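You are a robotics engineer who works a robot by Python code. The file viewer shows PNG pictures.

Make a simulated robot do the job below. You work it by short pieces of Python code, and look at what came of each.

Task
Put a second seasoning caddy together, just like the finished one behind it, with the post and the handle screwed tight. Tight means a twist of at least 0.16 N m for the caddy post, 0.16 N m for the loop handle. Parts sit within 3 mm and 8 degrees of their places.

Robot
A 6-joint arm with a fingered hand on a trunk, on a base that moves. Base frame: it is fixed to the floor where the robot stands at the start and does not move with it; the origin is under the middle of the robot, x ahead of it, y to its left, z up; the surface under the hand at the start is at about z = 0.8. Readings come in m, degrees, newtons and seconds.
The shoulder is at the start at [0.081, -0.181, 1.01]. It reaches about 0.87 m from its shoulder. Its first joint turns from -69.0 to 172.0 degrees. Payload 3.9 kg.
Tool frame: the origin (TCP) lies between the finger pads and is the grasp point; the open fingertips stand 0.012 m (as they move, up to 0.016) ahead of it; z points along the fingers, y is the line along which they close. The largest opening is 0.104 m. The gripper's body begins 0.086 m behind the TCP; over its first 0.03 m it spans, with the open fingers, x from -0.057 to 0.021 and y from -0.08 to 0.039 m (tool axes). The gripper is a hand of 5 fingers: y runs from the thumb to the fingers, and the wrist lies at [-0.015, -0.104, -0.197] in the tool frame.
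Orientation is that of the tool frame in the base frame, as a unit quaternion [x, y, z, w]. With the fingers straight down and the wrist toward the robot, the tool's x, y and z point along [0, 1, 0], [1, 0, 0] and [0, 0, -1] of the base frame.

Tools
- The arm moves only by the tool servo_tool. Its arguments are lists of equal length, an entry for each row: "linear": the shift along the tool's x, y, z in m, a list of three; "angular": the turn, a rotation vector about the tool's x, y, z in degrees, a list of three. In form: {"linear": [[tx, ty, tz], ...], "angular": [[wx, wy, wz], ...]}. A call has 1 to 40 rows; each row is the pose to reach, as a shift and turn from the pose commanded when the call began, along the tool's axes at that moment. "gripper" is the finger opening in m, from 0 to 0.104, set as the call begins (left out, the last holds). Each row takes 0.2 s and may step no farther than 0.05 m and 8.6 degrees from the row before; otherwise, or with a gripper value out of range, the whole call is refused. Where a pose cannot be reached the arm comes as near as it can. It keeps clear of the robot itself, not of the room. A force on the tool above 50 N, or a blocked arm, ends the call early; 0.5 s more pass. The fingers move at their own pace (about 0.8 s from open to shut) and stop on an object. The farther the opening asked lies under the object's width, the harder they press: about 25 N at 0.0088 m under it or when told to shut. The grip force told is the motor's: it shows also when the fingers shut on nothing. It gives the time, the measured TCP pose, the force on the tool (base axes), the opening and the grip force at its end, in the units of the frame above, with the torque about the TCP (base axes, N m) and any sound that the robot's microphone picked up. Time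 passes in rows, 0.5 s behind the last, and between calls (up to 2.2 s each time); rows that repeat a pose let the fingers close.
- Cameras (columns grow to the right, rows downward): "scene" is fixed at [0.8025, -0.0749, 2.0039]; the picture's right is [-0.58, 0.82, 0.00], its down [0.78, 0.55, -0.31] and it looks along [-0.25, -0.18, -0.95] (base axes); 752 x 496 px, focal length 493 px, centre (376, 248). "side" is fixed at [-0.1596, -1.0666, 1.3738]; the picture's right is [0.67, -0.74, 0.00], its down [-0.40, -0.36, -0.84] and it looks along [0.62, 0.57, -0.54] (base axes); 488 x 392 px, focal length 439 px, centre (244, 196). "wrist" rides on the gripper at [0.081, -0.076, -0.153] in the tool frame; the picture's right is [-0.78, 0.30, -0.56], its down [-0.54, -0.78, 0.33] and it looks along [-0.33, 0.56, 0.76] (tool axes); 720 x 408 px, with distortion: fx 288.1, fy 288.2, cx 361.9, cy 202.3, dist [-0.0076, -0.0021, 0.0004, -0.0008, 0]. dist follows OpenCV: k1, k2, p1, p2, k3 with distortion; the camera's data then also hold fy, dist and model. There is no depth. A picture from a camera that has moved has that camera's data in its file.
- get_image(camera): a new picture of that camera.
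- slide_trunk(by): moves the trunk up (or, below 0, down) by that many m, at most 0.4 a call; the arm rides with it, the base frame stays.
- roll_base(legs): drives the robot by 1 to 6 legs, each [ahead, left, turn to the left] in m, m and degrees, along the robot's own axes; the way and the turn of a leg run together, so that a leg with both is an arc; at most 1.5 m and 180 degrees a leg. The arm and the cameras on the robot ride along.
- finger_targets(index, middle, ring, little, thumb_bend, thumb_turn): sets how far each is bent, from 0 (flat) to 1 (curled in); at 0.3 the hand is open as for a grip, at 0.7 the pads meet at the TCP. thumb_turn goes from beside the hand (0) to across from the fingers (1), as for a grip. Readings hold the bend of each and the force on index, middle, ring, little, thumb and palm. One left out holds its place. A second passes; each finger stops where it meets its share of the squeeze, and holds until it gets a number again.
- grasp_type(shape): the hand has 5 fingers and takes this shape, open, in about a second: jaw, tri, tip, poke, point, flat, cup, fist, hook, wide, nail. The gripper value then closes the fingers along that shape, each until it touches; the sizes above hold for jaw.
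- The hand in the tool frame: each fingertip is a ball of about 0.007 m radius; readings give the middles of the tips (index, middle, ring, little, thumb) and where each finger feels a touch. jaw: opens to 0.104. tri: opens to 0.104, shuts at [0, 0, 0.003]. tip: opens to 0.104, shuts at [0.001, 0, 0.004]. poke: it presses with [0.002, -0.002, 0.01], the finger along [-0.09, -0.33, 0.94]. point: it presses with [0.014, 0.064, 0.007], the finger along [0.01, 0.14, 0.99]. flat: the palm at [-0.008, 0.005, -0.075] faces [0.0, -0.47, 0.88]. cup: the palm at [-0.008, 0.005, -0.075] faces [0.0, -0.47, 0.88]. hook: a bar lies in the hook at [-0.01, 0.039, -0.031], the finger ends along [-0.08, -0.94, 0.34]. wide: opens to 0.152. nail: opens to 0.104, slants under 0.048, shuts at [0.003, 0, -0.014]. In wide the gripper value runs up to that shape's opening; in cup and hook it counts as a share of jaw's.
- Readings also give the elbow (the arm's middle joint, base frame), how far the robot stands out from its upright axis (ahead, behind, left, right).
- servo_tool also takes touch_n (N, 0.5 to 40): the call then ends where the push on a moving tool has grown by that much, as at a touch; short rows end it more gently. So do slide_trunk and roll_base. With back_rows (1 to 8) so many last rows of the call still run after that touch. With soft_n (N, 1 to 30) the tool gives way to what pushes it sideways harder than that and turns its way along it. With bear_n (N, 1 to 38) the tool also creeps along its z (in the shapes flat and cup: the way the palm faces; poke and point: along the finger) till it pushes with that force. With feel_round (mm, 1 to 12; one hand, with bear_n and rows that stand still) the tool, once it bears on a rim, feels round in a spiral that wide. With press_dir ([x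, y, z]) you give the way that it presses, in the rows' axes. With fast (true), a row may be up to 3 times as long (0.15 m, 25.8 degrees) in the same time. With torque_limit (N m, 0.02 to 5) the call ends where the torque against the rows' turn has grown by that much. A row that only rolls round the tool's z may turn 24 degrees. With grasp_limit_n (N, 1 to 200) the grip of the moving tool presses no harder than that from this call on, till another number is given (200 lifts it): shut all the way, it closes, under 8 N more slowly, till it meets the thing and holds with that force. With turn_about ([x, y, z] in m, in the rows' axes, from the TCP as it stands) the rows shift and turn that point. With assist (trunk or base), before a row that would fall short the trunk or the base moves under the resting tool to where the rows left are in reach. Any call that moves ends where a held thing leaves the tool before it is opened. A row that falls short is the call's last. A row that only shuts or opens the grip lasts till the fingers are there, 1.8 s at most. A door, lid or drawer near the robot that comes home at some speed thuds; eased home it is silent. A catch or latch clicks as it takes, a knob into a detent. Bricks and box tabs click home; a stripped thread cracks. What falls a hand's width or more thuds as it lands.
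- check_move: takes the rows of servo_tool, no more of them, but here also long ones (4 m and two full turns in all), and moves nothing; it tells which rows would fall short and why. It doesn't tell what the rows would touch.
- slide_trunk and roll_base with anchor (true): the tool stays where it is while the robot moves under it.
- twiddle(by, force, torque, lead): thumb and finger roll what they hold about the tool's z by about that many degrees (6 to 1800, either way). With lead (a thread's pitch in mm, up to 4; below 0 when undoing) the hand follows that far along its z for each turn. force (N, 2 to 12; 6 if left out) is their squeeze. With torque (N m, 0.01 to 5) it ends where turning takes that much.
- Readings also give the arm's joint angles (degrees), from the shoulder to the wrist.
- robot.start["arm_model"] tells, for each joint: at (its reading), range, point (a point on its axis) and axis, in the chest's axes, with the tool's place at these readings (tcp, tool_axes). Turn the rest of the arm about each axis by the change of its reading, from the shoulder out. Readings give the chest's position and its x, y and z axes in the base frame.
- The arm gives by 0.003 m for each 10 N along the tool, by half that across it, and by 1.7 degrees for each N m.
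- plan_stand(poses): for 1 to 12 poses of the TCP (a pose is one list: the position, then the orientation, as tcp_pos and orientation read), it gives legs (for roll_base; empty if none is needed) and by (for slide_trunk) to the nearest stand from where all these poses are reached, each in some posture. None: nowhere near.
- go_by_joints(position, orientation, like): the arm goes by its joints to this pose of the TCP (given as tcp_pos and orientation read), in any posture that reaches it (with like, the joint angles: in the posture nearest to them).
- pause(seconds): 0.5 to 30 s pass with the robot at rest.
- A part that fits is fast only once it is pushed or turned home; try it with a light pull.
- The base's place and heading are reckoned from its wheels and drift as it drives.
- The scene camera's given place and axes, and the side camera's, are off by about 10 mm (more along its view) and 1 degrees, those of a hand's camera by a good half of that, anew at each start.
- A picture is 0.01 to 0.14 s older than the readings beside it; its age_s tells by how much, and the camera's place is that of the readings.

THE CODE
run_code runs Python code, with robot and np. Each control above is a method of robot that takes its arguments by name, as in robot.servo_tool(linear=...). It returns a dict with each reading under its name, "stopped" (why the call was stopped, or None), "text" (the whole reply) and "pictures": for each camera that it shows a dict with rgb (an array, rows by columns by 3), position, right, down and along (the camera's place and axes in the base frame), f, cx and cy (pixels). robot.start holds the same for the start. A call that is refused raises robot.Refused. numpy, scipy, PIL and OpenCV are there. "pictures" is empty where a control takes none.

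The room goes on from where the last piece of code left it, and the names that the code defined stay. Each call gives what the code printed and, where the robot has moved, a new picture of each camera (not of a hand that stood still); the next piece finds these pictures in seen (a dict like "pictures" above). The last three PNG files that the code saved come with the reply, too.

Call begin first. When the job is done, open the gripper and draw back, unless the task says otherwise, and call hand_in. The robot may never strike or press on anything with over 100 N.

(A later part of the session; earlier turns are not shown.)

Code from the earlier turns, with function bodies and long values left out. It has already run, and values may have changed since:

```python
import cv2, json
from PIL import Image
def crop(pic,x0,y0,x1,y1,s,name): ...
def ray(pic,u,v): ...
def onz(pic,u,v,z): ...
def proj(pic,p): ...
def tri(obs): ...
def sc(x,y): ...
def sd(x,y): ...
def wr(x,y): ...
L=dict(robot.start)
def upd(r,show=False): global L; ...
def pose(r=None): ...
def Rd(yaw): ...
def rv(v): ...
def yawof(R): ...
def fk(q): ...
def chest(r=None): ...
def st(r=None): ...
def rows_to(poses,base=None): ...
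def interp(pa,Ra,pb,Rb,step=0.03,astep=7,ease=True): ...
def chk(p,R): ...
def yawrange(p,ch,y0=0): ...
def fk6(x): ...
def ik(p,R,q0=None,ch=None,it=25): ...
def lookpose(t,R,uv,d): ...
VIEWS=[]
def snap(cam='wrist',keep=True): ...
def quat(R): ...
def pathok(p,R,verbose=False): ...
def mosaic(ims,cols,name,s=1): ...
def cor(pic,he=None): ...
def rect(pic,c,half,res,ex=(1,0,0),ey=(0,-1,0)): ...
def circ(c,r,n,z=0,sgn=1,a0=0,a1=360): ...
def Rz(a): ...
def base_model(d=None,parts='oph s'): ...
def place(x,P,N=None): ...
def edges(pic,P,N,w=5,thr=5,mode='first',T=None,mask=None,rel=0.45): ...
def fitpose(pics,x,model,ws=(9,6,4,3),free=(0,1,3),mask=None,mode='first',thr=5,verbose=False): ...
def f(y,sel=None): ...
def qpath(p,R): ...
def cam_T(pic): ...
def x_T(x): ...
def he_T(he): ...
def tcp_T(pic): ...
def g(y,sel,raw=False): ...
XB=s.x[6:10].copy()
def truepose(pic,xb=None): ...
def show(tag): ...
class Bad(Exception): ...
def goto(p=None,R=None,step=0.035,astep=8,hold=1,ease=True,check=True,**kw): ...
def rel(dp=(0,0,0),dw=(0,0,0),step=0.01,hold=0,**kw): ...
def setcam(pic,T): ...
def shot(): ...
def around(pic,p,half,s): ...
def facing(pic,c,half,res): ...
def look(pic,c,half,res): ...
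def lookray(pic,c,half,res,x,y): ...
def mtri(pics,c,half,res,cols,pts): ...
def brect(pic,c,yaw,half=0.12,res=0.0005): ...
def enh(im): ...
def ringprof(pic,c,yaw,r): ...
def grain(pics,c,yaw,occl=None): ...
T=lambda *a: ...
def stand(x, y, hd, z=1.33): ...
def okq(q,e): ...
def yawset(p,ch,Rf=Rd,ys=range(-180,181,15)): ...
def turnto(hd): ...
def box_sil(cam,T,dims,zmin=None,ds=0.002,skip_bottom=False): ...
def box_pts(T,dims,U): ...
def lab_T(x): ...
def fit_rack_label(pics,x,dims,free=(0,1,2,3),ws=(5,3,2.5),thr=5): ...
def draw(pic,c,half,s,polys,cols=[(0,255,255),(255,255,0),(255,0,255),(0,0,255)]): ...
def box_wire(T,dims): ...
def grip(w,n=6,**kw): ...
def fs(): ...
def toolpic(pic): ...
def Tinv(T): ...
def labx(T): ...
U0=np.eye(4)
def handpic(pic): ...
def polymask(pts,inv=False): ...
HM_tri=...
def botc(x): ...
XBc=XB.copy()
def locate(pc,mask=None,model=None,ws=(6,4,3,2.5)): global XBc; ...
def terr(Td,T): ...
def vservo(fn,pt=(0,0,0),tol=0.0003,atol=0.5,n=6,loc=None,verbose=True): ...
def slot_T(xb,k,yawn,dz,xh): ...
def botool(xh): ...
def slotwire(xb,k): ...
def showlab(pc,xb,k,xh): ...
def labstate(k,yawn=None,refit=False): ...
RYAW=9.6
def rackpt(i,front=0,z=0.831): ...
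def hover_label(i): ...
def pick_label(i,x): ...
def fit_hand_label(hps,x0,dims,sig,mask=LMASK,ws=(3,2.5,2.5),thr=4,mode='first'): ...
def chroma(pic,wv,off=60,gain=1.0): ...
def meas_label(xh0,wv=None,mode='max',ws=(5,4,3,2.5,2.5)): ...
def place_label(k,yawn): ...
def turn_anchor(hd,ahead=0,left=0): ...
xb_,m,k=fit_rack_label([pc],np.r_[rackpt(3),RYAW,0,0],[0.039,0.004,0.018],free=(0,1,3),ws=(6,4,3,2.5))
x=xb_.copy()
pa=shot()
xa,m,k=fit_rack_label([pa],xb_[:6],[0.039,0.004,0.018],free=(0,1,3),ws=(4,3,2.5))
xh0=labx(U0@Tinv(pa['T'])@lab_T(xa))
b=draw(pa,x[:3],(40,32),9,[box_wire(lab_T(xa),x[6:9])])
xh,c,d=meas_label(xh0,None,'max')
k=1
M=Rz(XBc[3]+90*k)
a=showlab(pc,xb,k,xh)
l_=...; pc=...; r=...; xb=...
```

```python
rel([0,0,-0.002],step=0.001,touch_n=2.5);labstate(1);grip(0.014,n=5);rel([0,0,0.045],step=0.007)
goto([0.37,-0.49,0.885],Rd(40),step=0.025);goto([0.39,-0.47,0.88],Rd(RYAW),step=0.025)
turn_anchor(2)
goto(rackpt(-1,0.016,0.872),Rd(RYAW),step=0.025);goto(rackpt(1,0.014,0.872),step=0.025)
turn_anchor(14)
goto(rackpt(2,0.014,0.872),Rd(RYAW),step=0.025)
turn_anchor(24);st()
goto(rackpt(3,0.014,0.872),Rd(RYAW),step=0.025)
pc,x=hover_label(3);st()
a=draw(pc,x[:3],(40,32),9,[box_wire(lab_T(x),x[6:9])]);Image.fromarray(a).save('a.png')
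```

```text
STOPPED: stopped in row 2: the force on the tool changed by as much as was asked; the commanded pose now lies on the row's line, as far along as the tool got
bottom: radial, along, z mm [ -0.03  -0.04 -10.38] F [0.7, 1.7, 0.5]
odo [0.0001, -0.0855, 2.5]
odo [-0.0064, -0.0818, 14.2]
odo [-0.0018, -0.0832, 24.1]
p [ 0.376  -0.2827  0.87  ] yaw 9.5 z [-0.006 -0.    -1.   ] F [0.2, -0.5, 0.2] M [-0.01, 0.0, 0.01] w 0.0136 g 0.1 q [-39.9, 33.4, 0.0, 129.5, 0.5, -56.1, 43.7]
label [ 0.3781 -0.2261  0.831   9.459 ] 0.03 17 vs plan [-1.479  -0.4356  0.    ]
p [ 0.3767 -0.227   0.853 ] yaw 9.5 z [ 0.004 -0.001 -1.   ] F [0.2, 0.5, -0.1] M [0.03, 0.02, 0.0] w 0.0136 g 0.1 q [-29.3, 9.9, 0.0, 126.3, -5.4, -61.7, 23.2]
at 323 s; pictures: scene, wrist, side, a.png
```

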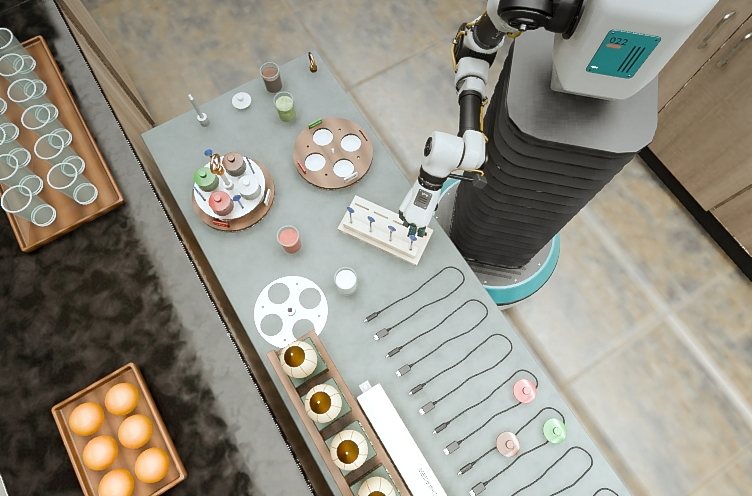

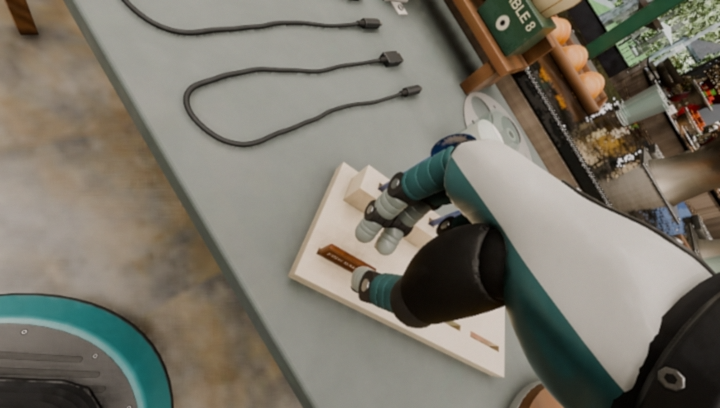

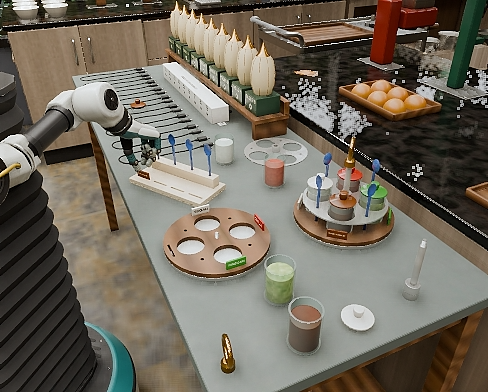

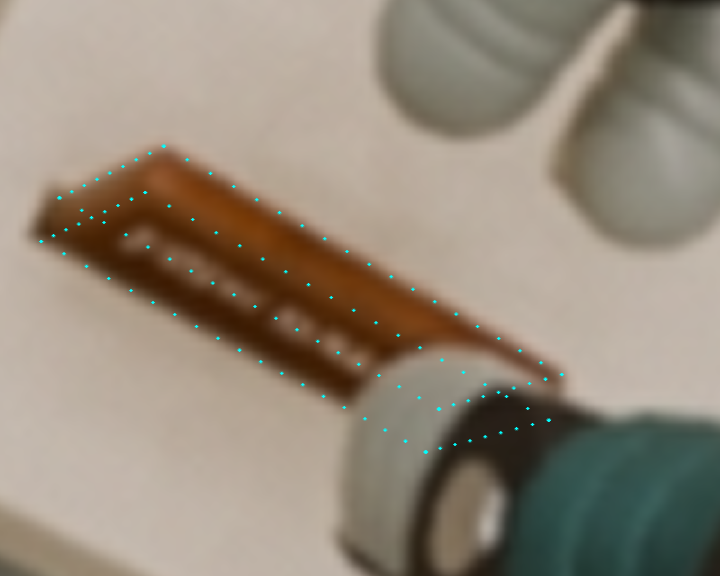

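```python
xh0=pick_label(3,x)
goto(rackpt(2,0.014,0.872),Rd(RYAW),step=0.025);turn_anchor(12)
goto(rackpt(1,0.014,0.872),step=0.025);turn_anchor(-2);goto(rackpt(-0.5,0.016,0.88),step=0.025)
xh,c,d=meas_label(xh0,(1,0,-1),'max')
goto([0.38,-0.46,0.89],step=0.025);turn_anchor(-14);goto([0.33,-0.52,0.89],Rd(-10),step=0.025);turn_anchor(-26)
mosaic([c,d],2,'a.png',0.8)
Td=slot_T(XBc,2,-23,-0.01,xh);print(chk(Td[:3,3],Td[:3,:3]),ik(Td[:3,3],Td[:3,:3]))
```

```text
prior [ 0.0004 -0.0009  0.0004  0.317  -0.1375 -0.4514] 0.03 10
w 0.0001 g 14.7 ff [8.4, 6.6, 0.0, 0.0, 14.9, 0.0] tips [[10.5, 7.6, 4.0], [-8.7, 7.9, 3.2], [-0.1, -6.2, 3.1]] F [0.1, -0.5, -0.1] M [-0.02, 0.01, 0.0]
w 0.0001 g 14.5 ff [8.6, 6.5, 0.1, 0.1, 15.1, 0.0] tips [[9.2, 6.1, 4.2], [-8.6, 7.9, 2.2], [-0.1, -6.2, 3.1]] F [0.4, 0.1, -0.4] M [0.0, 0.01, -0.02]
odo [-0.001, -0.0857, 11.8]
odo [-0.0002, -0.0825, -2.0]
in hand [ 0.0012 -0.001   0.0004  1.8402 -2.9842 -2.4397  0.039   0.0036  0.0264] 0.13 58 bottom [ -0.1444  -2.1325 -25.8816]
odo [-0.0045, -0.086, -14.2]
odo [-0.0068, -0.0881, -26.0]
every row is in reach
fingertips at the last pose, as now bent (base frame): [[0.241, -0.504, 0.833], [0.235, -0.521, 0.833], [0.213, -0.531, 0.9], [0.206, -0.541, 0.904], [0.226, -0.507, 0.833]] (array([-10.9399,  13.5999,   0.    , 110.3349,  13.2635, -58.7452,   4.4262]), np.float64(0.0018899725750707325))
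at 348 s; pictures: scene, wrist, side, a.png
```

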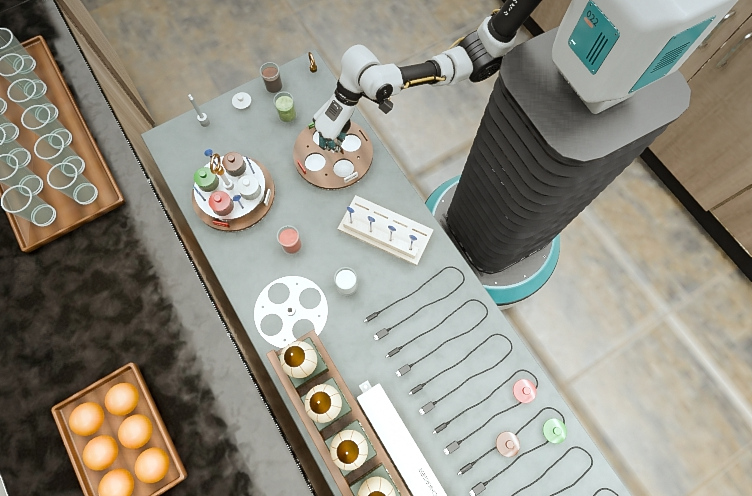

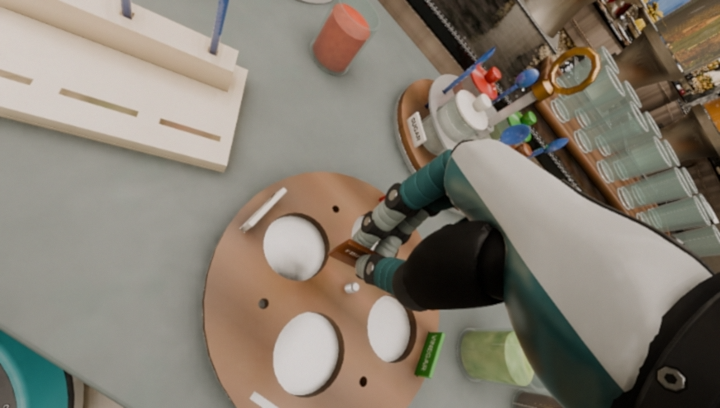

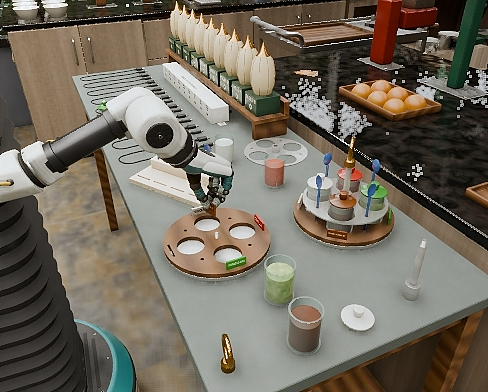

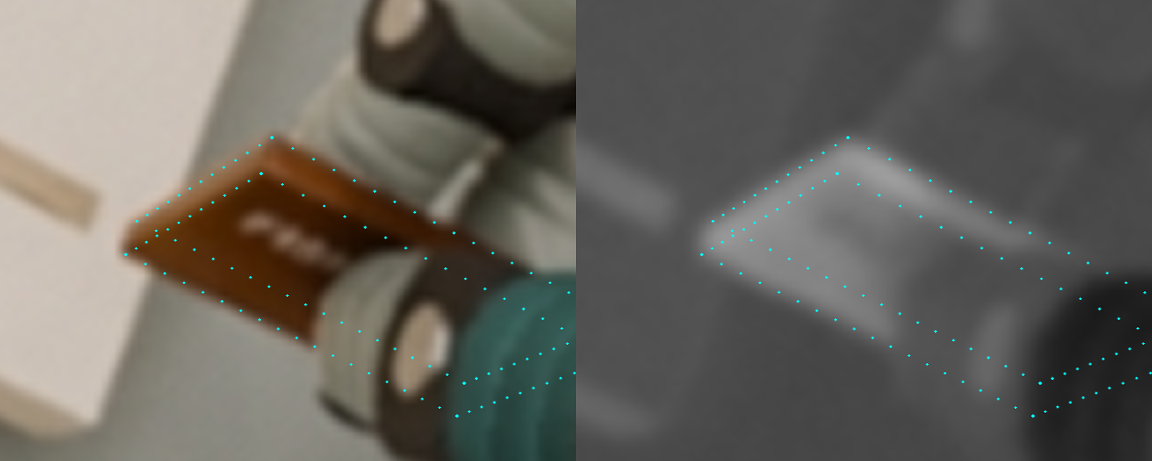

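```python
goto([0.30,-0.52,0.875],Rd(-23),step=0.025)
pc=shot();g_=onz(pc,344,252,0.811);tgt=place(XBc,np.array([[-0.056,0,0]]))[0]
p=pose()[0]+np.r_[(tgt-g_)[:2],0];print(p);goto(p,step=0.025)
xh,c,d=meas_label(xh0,None,'max');xh2,d,_=meas_label(xh0,None,'first')
mosaic([c,d],2,'b.png',0.8)
```

```text
[ 0.2525 -0.5081  0.8765]
in hand [ 0.0014 -0.0013  0.0005  3.4532 -3.8212 -0.9995  0.039   0.0036  0.0264] 0.06 58 bottom [ -0.3202  -1.8919 -25.8227]
in hand [ 0.0014 -0.0014  0.0005  3.3939 -3.8779 -0.9233  0.039   0.0036  0.0264] 0.05 58 bottom [ -0.3465  -1.8806 -25.8189]
at 350 s; pictures: scene, wrist, side, b.png
```

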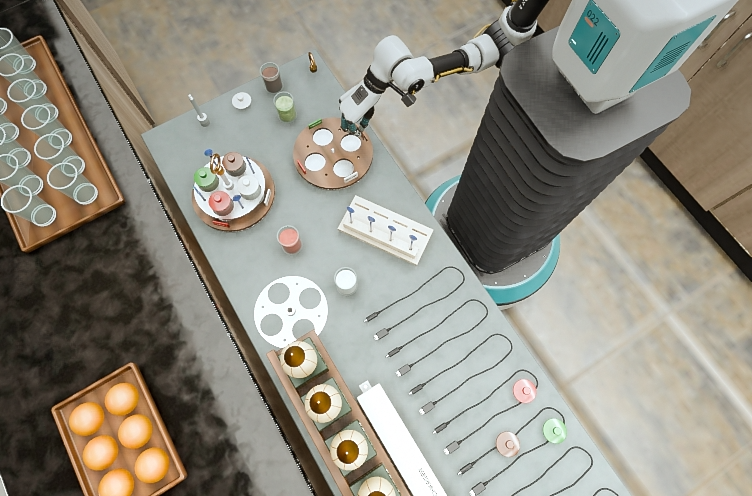

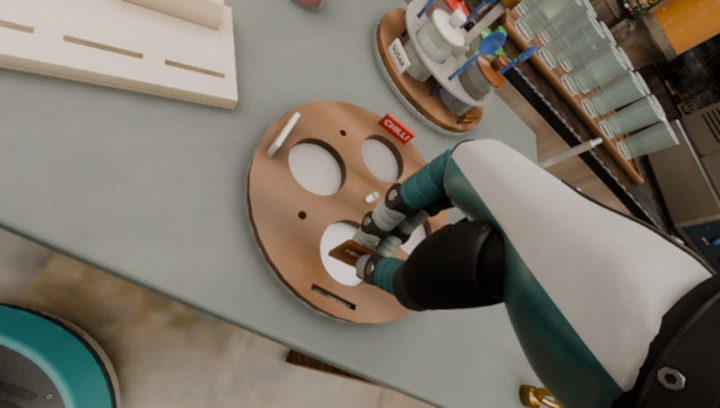

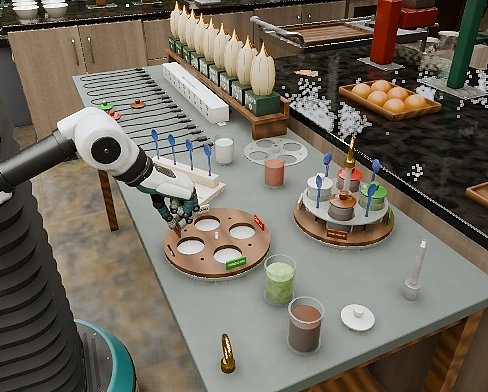

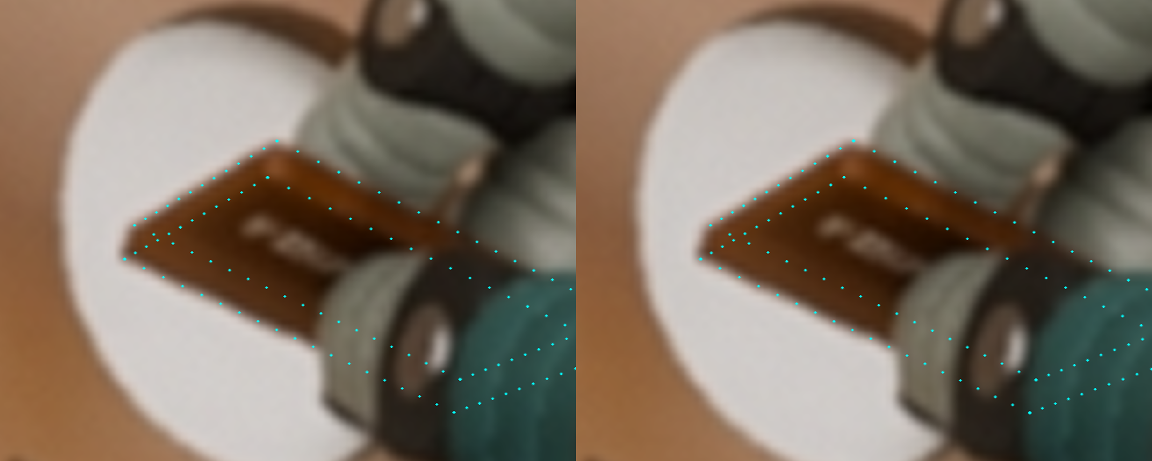

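```python
l_=place_label(2,-23);st()
```

```text
[  0.3212  -0.5479   0.8195 -23.0866] 0.13660392764439083 275
 err mm [-0.58 -0.85 -4.36] deg [ 0.01 -0.24  0.05] fit 0.13 254
 err mm [ 0.05  0.3  -0.12] deg [ 0.16 -0.16  0.06] fit 0.15 260
STOPPED: stopped in row 5: the force on the tool changed by as much as was asked; the commanded pose now lies on the row's line, as far along as the tool got
bottom: radial, along, z mm [-0.4   0.02 -2.02] F [-0.8, -0.7, 1.0]
p [ 0.233  -0.5079  0.8429] yaw -26.5 z [ 0.065 -0.014 -0.998] F [-0.8, -0.7, 1.0] M [0.03, 0.01, 0.0] w 0.0001 g 15.2 q [-11.4, 11.7, 0.0, 112.3, 8.8, -59.9, 5.8]
at 354 s; pictures: scene, wrist, side, a.png
```

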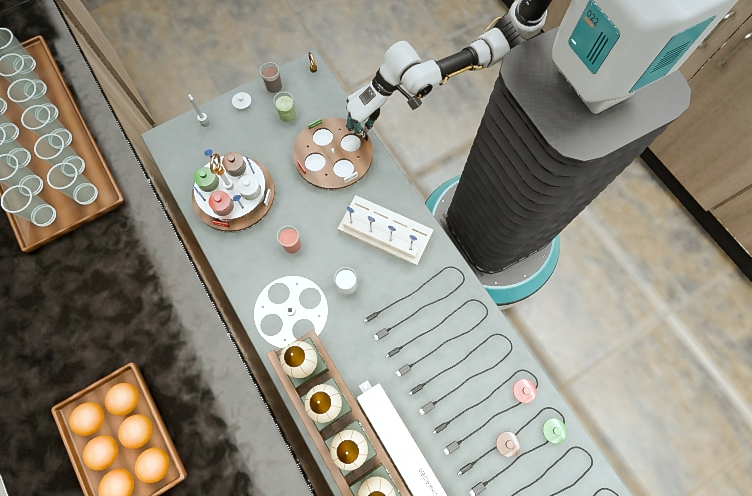

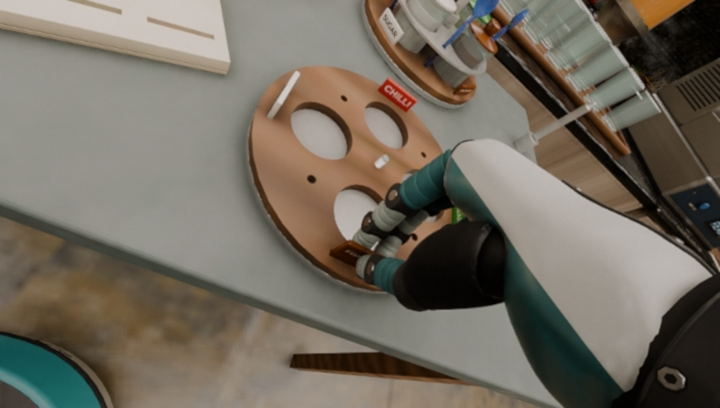

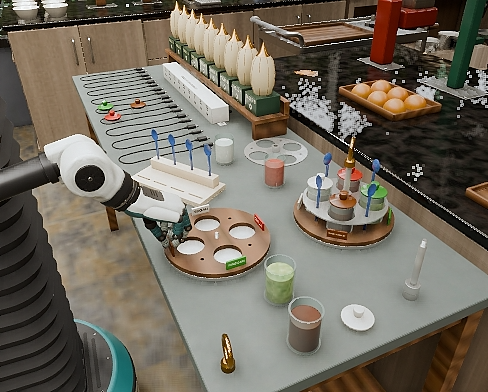

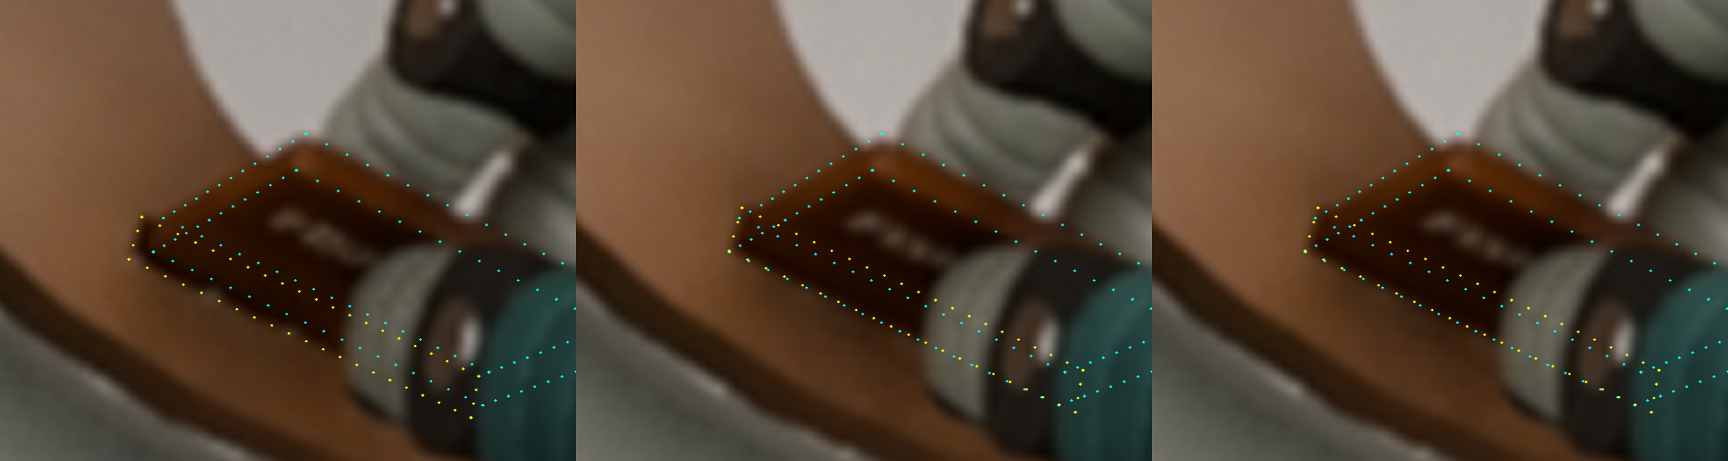

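```python
def retry_label(k,offs):
    M=Rz(XBc[3]+90*k);pc,xb,l_=labstate(k)
    for o in offs:
        for j in range(3):
            d=np.r_[np.array(o)*1e-3-l_[:2],0.0005-l_[2]]
            if j and np.linalg.norm(d[:2])<0.0003:break
            if j==0:rel([0,0,d[2]],hold=1);d[2]=0
            rel(M@d,hold=2);pc,xb,l_=labstate(k)
        r=rel([0,0,-0.0045-l_[2]],step=0.001,touch_n=2.5);pc,xb,l_=labstate(k)
        if not r['stopped'] and l_[2]<-0.0035:
            r=rel([0,0,-0.0115-l_[2]],step=0.001,touch_n=2.5);pc,xb,l_=labstate(k);fs();break
    Image.fromarray(showlab(pc,xb,k,xh)).save('a.png');return l_
l_=retry_label(2,[(0.3,0.4),(-0.4,0.8),(-0.9,0.4)])
```

```text
bottom: radial, along, z mm [-0.38 -0.01 -2.01] F [-0.8, -0.7, 1.0]
bottom: radial, along, z mm [ 0.61  0.45 -0.17] F [-0.4, -0.4, 0.4]
bottom: radial, along, z mm [0.4  0.55 0.79] F [-0.4, -0.6, -0.1]
bottom: radial, along, z mm [ 0.11  0.64 -4.21] F [0.1, -1.3, -0.1]
bottom: radial, along, z mm [ -0.57   0.63 -10.57] F [-0.3, -0.3, 2.1]
w 0.0001 g 14.6 ff [7.8, 6.2, 0.1, 0.0, 14.0, 0.0] tips [[9.0, 6.0, 3.1], [-9.7, 7.1, 4.2], [0.4, -7.1, 3.2]] F [-0.3, -0.3, 2.1] M [-0.03, 0.03, 0.04]
at 360 s; pictures: scene, wrist, side, a.png
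```

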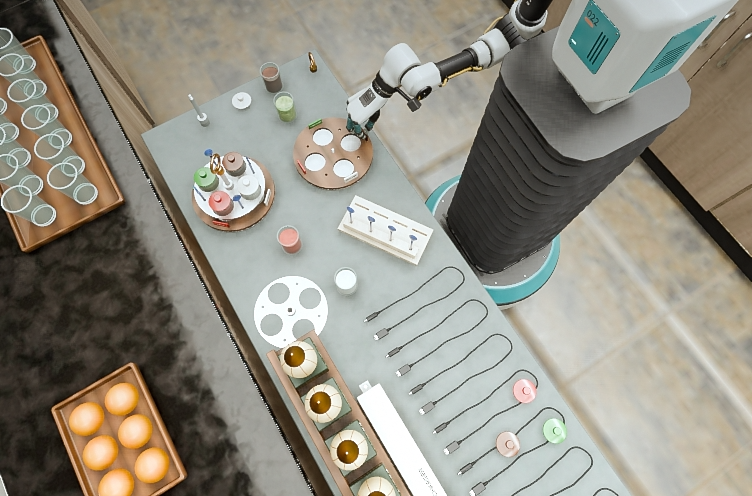

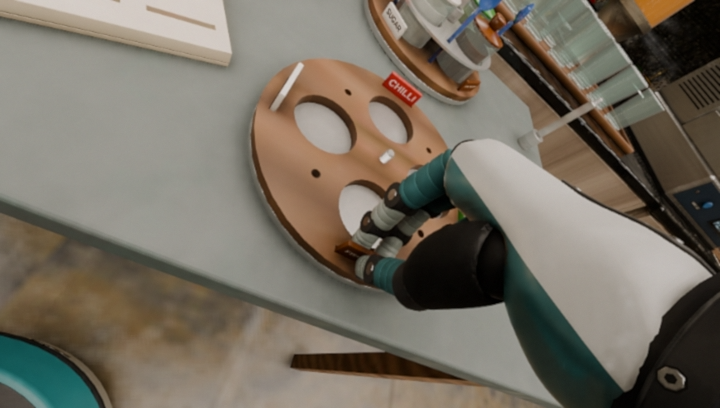

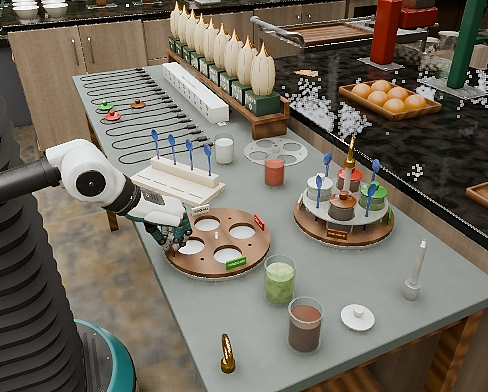

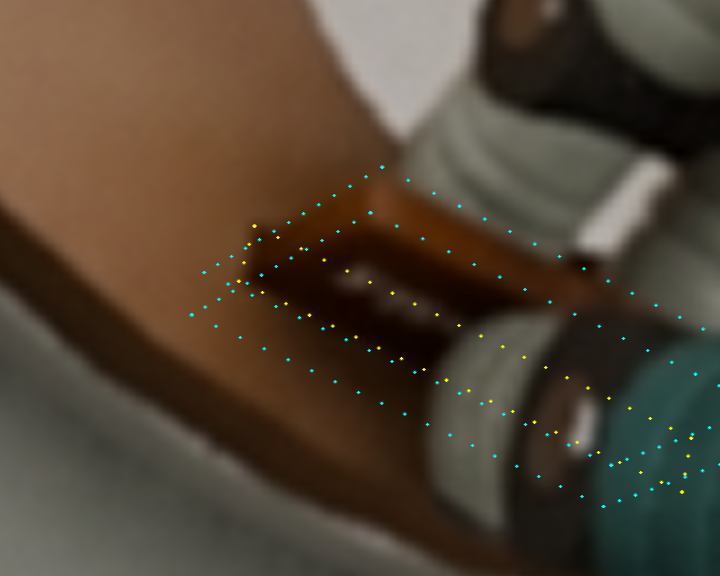

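```python
grip(0.014,n=5);rel([0,0,0.05],step=0.008)
goto([0.31,-0.58,0.93],Rd(-23));goto([0.33,-0.60,1.0],Rd(-23))
pc=shot();print(locate(pc,HM_tri))
TU=Rz(-22.6)
def uv2(u,v):return (TU@[u,v,0])[:2]
for z in (1.33,1.22,1.12):
  for v,hd in ((-0.33,-23),(-0.40,-10),(-0.45,0),(-0.5,10)):
    sx,sy=uv2(0.05,v);ch=stand(sx,sy,hd,z)
    print(z,v,hd,'post',yawset([0.457,-0.90,0.91],ch),'up',yawset([0.457,-0.90,0.96],ch),'| stud',yawset([0.322,-0.546,0.93],ch))
```

```text
(array([  0.3209,  -0.547 ,   0.8189, -22.9741]), np.float64(0.20681523530305487), 389)
1.33 -0.33 -23 post - up - | stud -
1.33 -0.4 -10 post -60..0  up -75..15  | stud -
1.33 -0.45 0 post -90..30  up -90..30  | stud 75..75 
1.33 -0.5 10 post -105..45  up -105..45  | stud 60..90 
1.22 -0.33 -23 post -75..-15  up -75..0  | stud -
1.22 -0.4 -10 post -90..30  up -105..30  | stud -
1.22 -0.45 0 post -105..45  up -120..45  | stud -
1.22 -0.5 10 post -120..60  up -90..75  | stud -
1.12 -0.33 -23 post -90..15  up -90..15  | stud -
1.12 -0.4 -10 post -120..45  up -120..45  | stud -
1.12 -0.45 0 post -90..60  up -75..45  | stud -
1.12 -0.5 10 post -60..60  up -45..60  | stud -
at 366 s; pictures: scene, wrist, side
```

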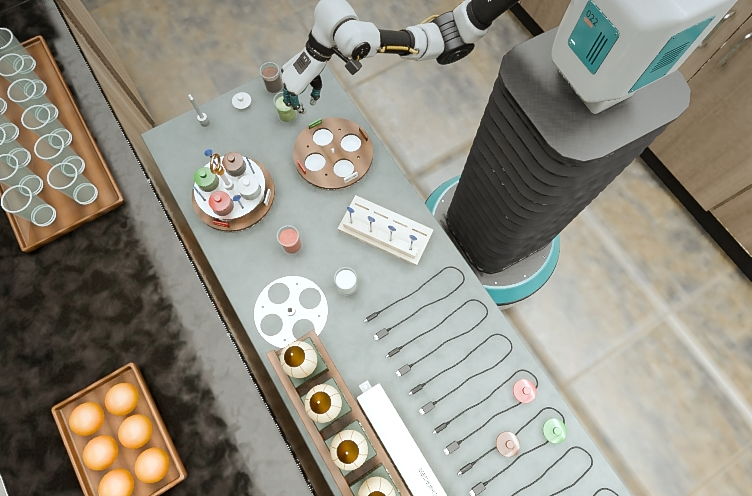

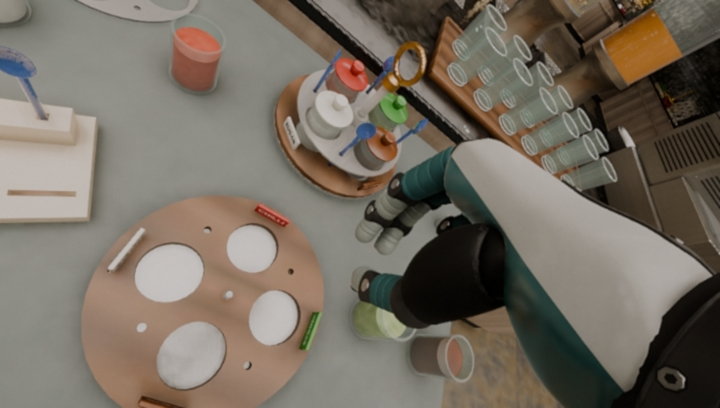

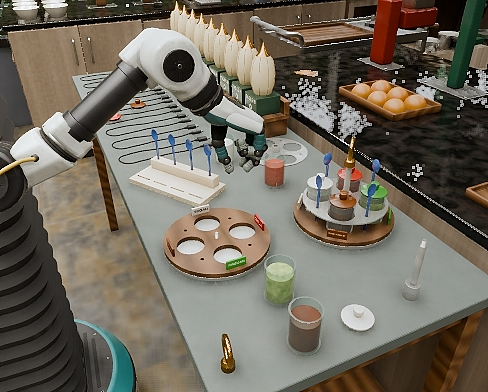

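```python
def drive(x,y,hd=None,turn_first=False,**kw):
    ox,oy,oh=L['robot x, y, heading'];hd=oh if hd is None else hd
    legs=[]
    if turn_first:
        d=Rz(hd).T@[x-ox,y-oy,0];legs=[[0,0,hd-oh],[d[0],d[1],0]]
    else:
        d=Rz(oh).T@[x-ox,y-oy,0];legs=[[d[0],d[1],0],[0,0,hd-oh]]
    legs=[[float(a) for a in l] for l in legs if np.hypot(l[0],l[1])>0.002 or abs(l[2])>0.5]
    r=upd(robot.roll_base(legs=legs,**kw));print('odo',r['robot x, y, heading'],'uv',(TU.T@np.r_[r['robot x, y, heading'][:2],0])[:2]);return r
goto([0.33,-0.60,1.05],Rd(-23))
drive(*uv2(0.05,-0.45),0);st()
PC=np.array([0.457,-0.90,0.865]);PV=[]
for y,tl,p in [(-20,0,[0.40,-0.88,1.02]),(-20,-15,[0.40,-0.93,0.98]),(15,-10,[0.40,-0.96,0.98]),(-60,-10,[0.40,-0.86,0.98]),(-30,0,[0.43,-0.92,0.97])]:
    try:
        goto(p,Rd(y)@rv([tl,0,0]));PV.append(shot())
    except Bad as e:print(y,e)
mosaic([facing(v,PC,(0.035,0.085),0.0002) for v in PV],5,'a.png')
```

```text
odo [-0.1202, -0.4272, 0.1] uv [ 0.0532 -0.4406]
p [ 0.406  -0.744   1.0502] yaw 2.9 z [ 0.    -0.003 -1.   ] F [0.2, -0.1, -0.1] M [-0.01, 0.03, 0.0] w 0.014 g 0.0 q [26.2, 19.7, 0.0, 107.4, 21.0, -95.3, 3.3]
at 381 s; pictures: scene, wrist, side, a.png
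```

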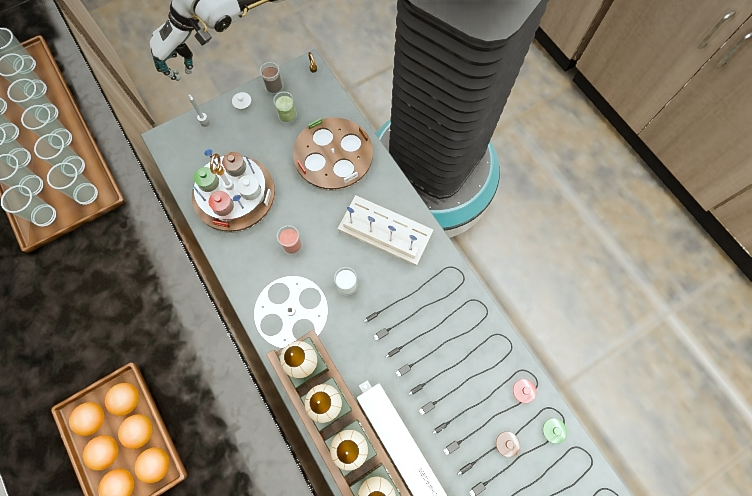

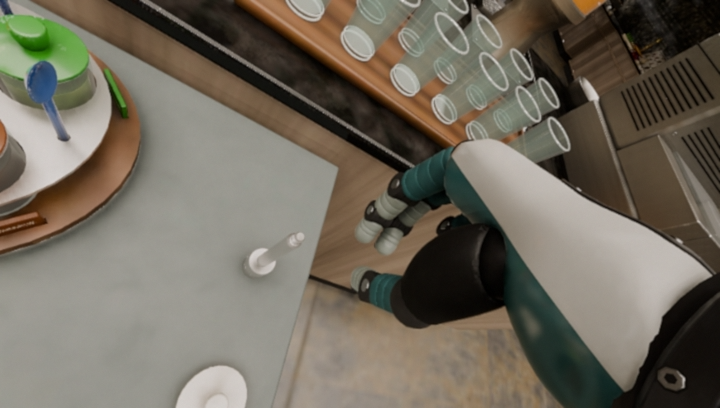

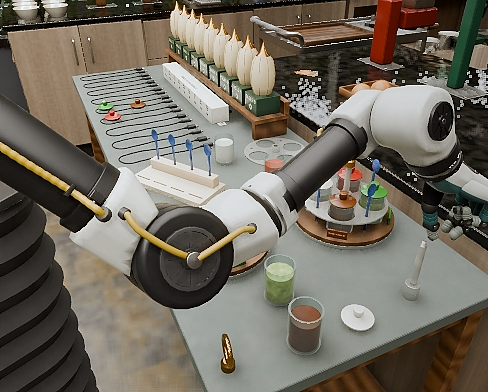

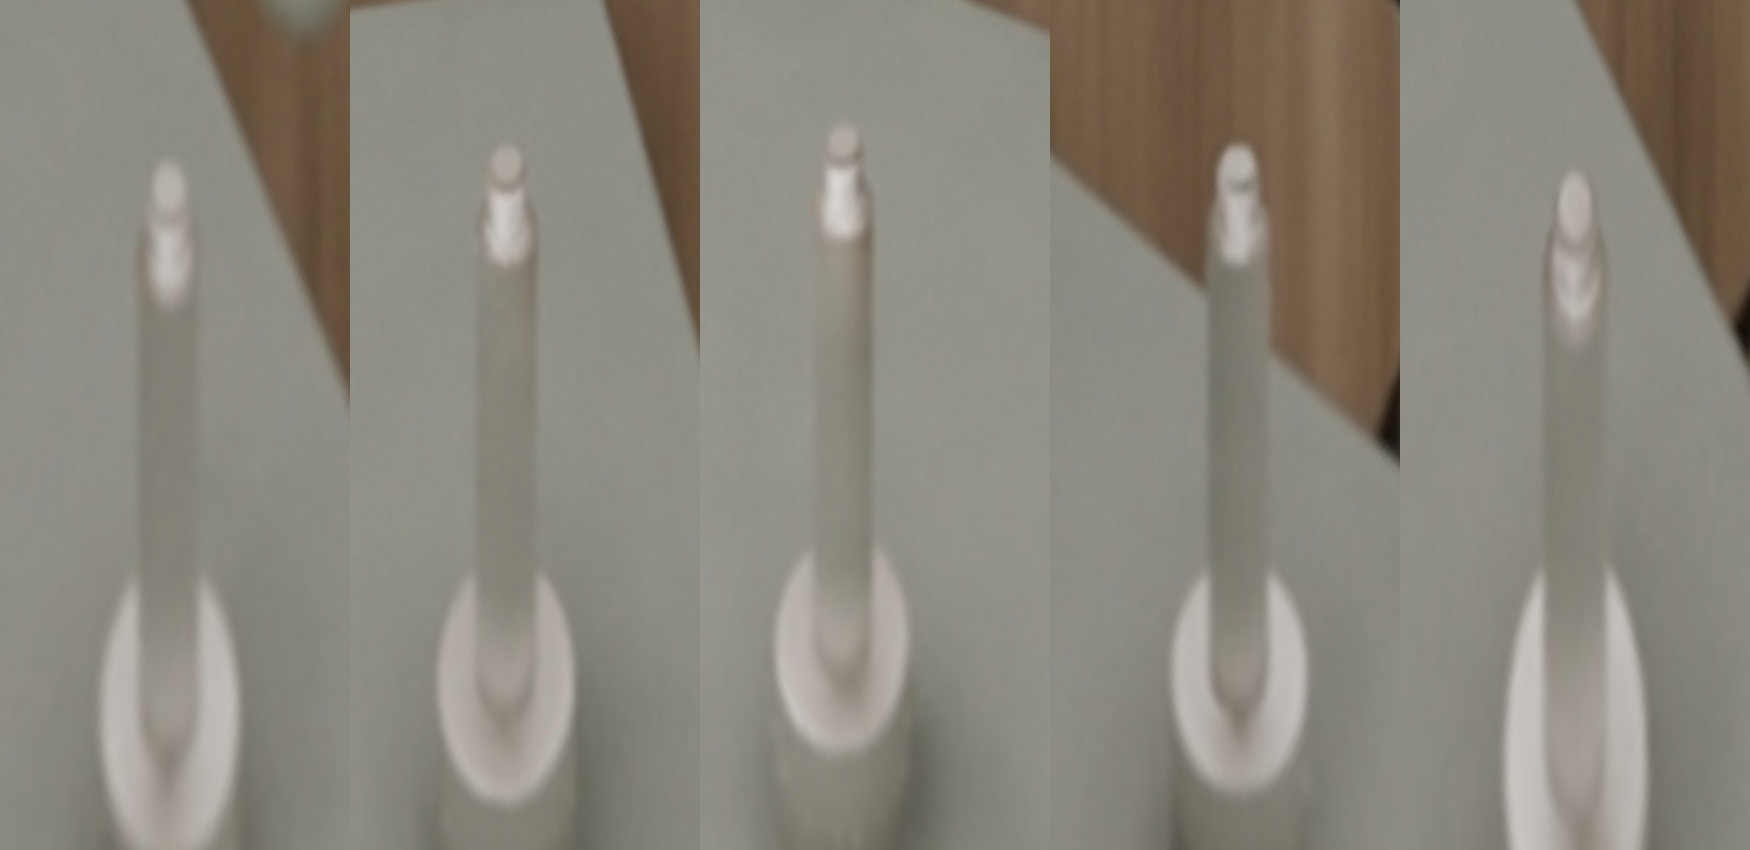

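```python
def facray(pic,c,half,res,x,y):
    d=np.array(c)-pic['position'];d[2]=0;d/=np.linalg.norm(d);ex=np.array([d[1],-d[0],0])
    u,v=proj(pic,np.array(c)+ex*(x*res-half[0])+np.array([0,0,-1])*(y*res-half[1]))[0];return(pic,u,v)
def ftri(pics,c,half,res,pts):
    w=len(np.arange(-half[0],half[0],res));p,e=tri([facray(pics[int(x)//w],c,half,res,x%w,y) for x,y in pts]);return p,(np.array(e)*1000).round(1)
H=(0.035,0.085)
top,e=ftri(PV,PC,H,0.0002,[(169,190),(506,166),(843,145),(1238,166),(1575,209)]);print(top,e)
print(ftri(PV,PC,H,0.0002,[(170,714),(506,680),(842,642),(1239,676),(1575,750)]))
print(ftri(PV,PC,H,0.0002,[(169,255),(506,228),(843,203),(1238,228),(1575,268)]))
PC2=np.array([top[0],top[1],0.86]);ims=[]
for v in PV[1:4]:
    im=facing(v,PC2,(0.03,0.085),0.0002).copy();im=np.clip((im.astype(float)-135)*3+135,0,255).astype(np.uint8)
    for k in range(0,850,25):cv2.line(im,(0,k),(8 if k%50 else 20,k),(255,0,0),1)
    for k in range(25,850,50):cv2.putText(im,'%.3f'%(0.945-k*0.0002),(22,k+4),0,0.4,(255,0,0),1)
    ims.append(im)
for i in (11,14,15):
    im=facing(cor(VIEWS[i]),np.r_[XB[:2],0.86],(0.03,0.085),0.0002).copy()
    for k in range(0,850,25):cv2.line(im,(0,k),(8 if k%50 else 20,k),(255,0,0),1)
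    for k in range(25,850,50):cv2.putText(im,'%.3f'%(0.945-k*0.0002),(22,k+4),0,0.4,(255,0,0),1)
    ims.append(im)
mosaic(ims,6,'a.png')
```

```text
[ 0.4532 -0.8934  0.9246] [0.3 0.1 0.5 0.3 0.4]
(array([ 0.4528, -0.893 ,  0.8272]), array([0.7, 0.1, 0.8, 0.4, 0.7]))
(array([ 0.4532, -0.8934,  0.9129]), array([0.6, 0.1, 0.6, 0.2, 0.1]))
at 381 s; pictures: a.png
```

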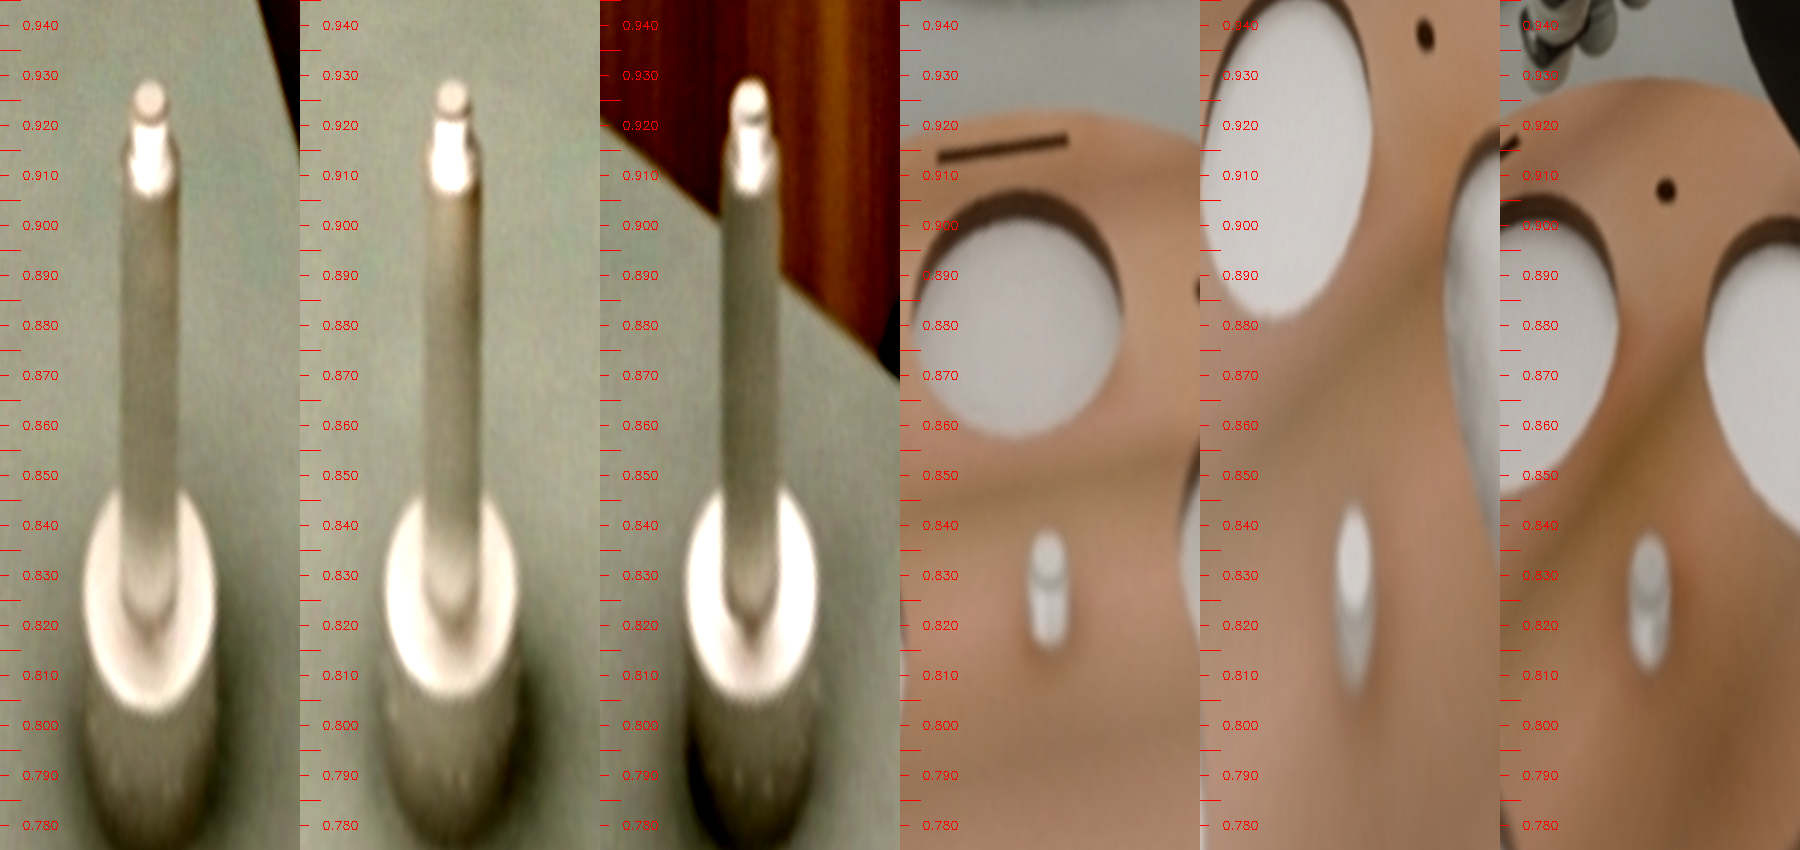

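```python
POST=np.array([0.4531,-0.8933]);R=Rd(-25)
grip(0.036,n=4,grasp_limit_n=15)
def tcp_for(pt,tool_pt,R):return np.array(pt,float)-R@np.array(tool_pt,float)
goto(tcp_for([*POST,0.945],[-0.0003,0.0012,0],R),R,step=0.015)
pc=shot()
def cylwire(c,r,z,n=24):return circ(c,r,n,z)[0]
def postwire(c,z0=0.797):return np.vstack([cylwire(c,.0135,z0+.0302),cylwire(c,.006,z0+.1159,14),cylwire(c,.0035,z0+.1276,10)])
a=draw(pc,[*POST,0.88],(60,50),6,[postwire(POST)])
goto(tcp_for([*POST,0.903],[-0.0003,0.0012,0],R),R,step=0.008,touch_n=3);st();fs()
pc=shot();b=draw(pc,[*POST,0.88],(60,50),6,[postwire(POST)]);mosaic([a,b],2,'a.png')
print((Tinv(pc['T'])@[*POST,0.9,1])*1000)
```

```text
p [ 0.4509 -0.8923  0.9023] yaw -24.7 z [-0.    -0.007 -1.   ] F [-0.5, 0.4, 0.2] M [0.0, 0.01, 0.02] w 0.0348 g 0.0 q [28.9, 23.5, 0.0, 67.2, 9.7, -61.9, 17.6]
w 0.0348 g 0.0 ff [0.0, 0.0, 0.1, 0.0, 0.0, 0.1] tips [[8.7, 25.7, 3.6], [-8.6, 25.2, 3.7], [0.2, -25.8, 2.5]] F [-0.5, 0.4, 0.2] M [0.0, 0.01, 0.02]
[  -0.2951    1.7715    2.5167 1000.    ]
at 386 s; pictures: scene, wrist, side, a.png
```

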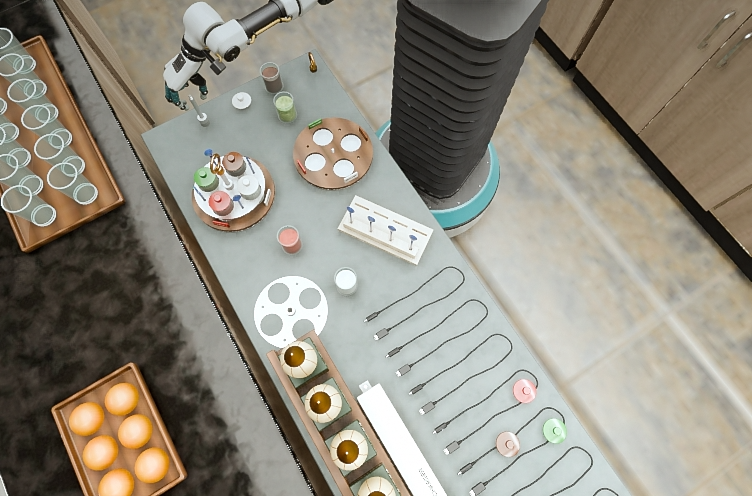

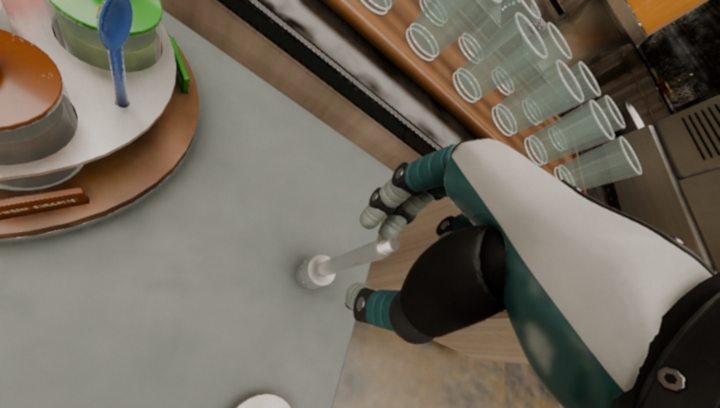

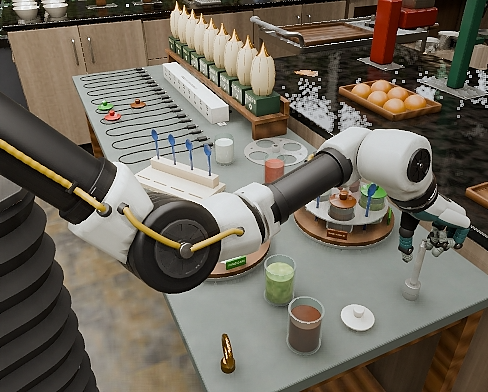

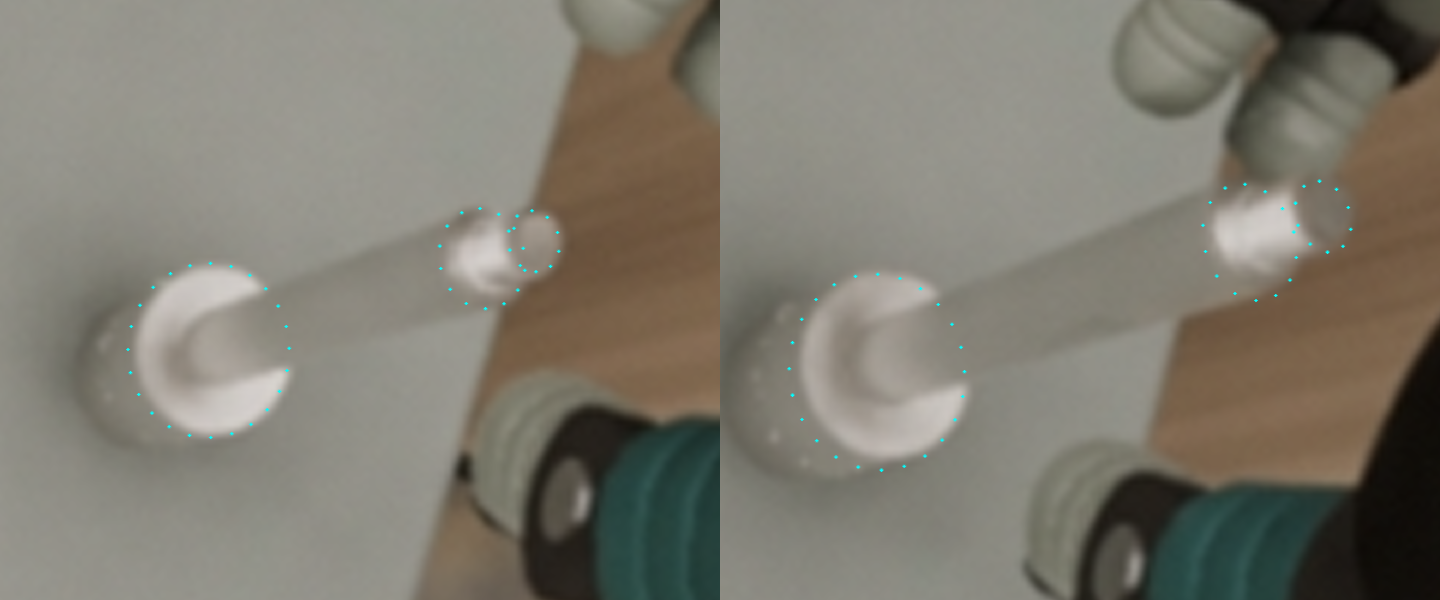

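```python
pc_free=pc
grip(0.018,n=4);fs()
r=grip(0.0,n=8,grasp_limit_n=6);fs();print(L.get('touch'))
r=grip(0.0,n=5,grasp_limit_n=18);fs();print(L.get('touch'))
pa=shot()
rel([0,0,0.02],step=0.004,hold=2);r=upd(robot.pause(seconds=1.5));fs();print(r.get('mean force'),L.get('touch'))
pb=shot()
mosaic([p_['rgb'][200:320,280:420] for p_ in (pc_free,pa,pb)],3,'a.png',4)
```

```text
w 0.0175 g 0.1 ff [0.0, 0.1, 0.1, 0.0, 0.0, 0.0] tips [[8.6, 16.0, 3.9], [-8.6, 15.9, 3.9], [0.7, -17.2, 3.0]] F [0.4, -0.1, 0.0] M [0.01, 0.01, 0.04]
w 0.0042 g 6.6 ff [2.6, 2.8, 0.0, 0.1, 5.4, 0.1] tips [[9.3, 6.2, 3.4], [-7.5, 9.8, 3.4], [0.9, -10.9, 3.8]] F [1.0, 0.9, 0.0] M [-0.01, 0.01, 0.02]
[[0.0059, 0.004, 0.0035], [-0.0044, 0.0057, 0.0036], None, None, [0.0006, -0.0058, 0.0022]]
w 0.0016 g 17.8 ff [9.2, 9.4, 0.0, 0.0, 15.5, 0.0] tips [[9.3, 7.4, 5.0], [-9.3, 7.7, 4.0], [0.1, -8.6, 2.1]] F [0.2, -0.7, 0.6] M [0.0, -0.04, 0.0]
[[0.0062, 0.0042, 0.0046], [-0.004, 0.006, 0.0065], None, None, [0.0001, -0.0029, 0.0024]]
w 0.0018 g 17.8 ff [13.7, 12.9, 0.1, 0.1, 16.2, 0.0] tips [[8.5, 6.4, 4.9], [-9.3, 7.7, 4.0], [0.1, -8.6, 2.1]] F [-0.2, -0.3, -2.0] M [0.02, 0.01, 0.01]
[0.08, 0.04, -1.77] [[0.0056, 0.0048, 0.0042], [-0.0047, 0.0046, 0.0061], None, None, [-0.0007, -0.0027, 0.0037]]
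at 394 s; pictures: scene, wrist, side, a.png
```

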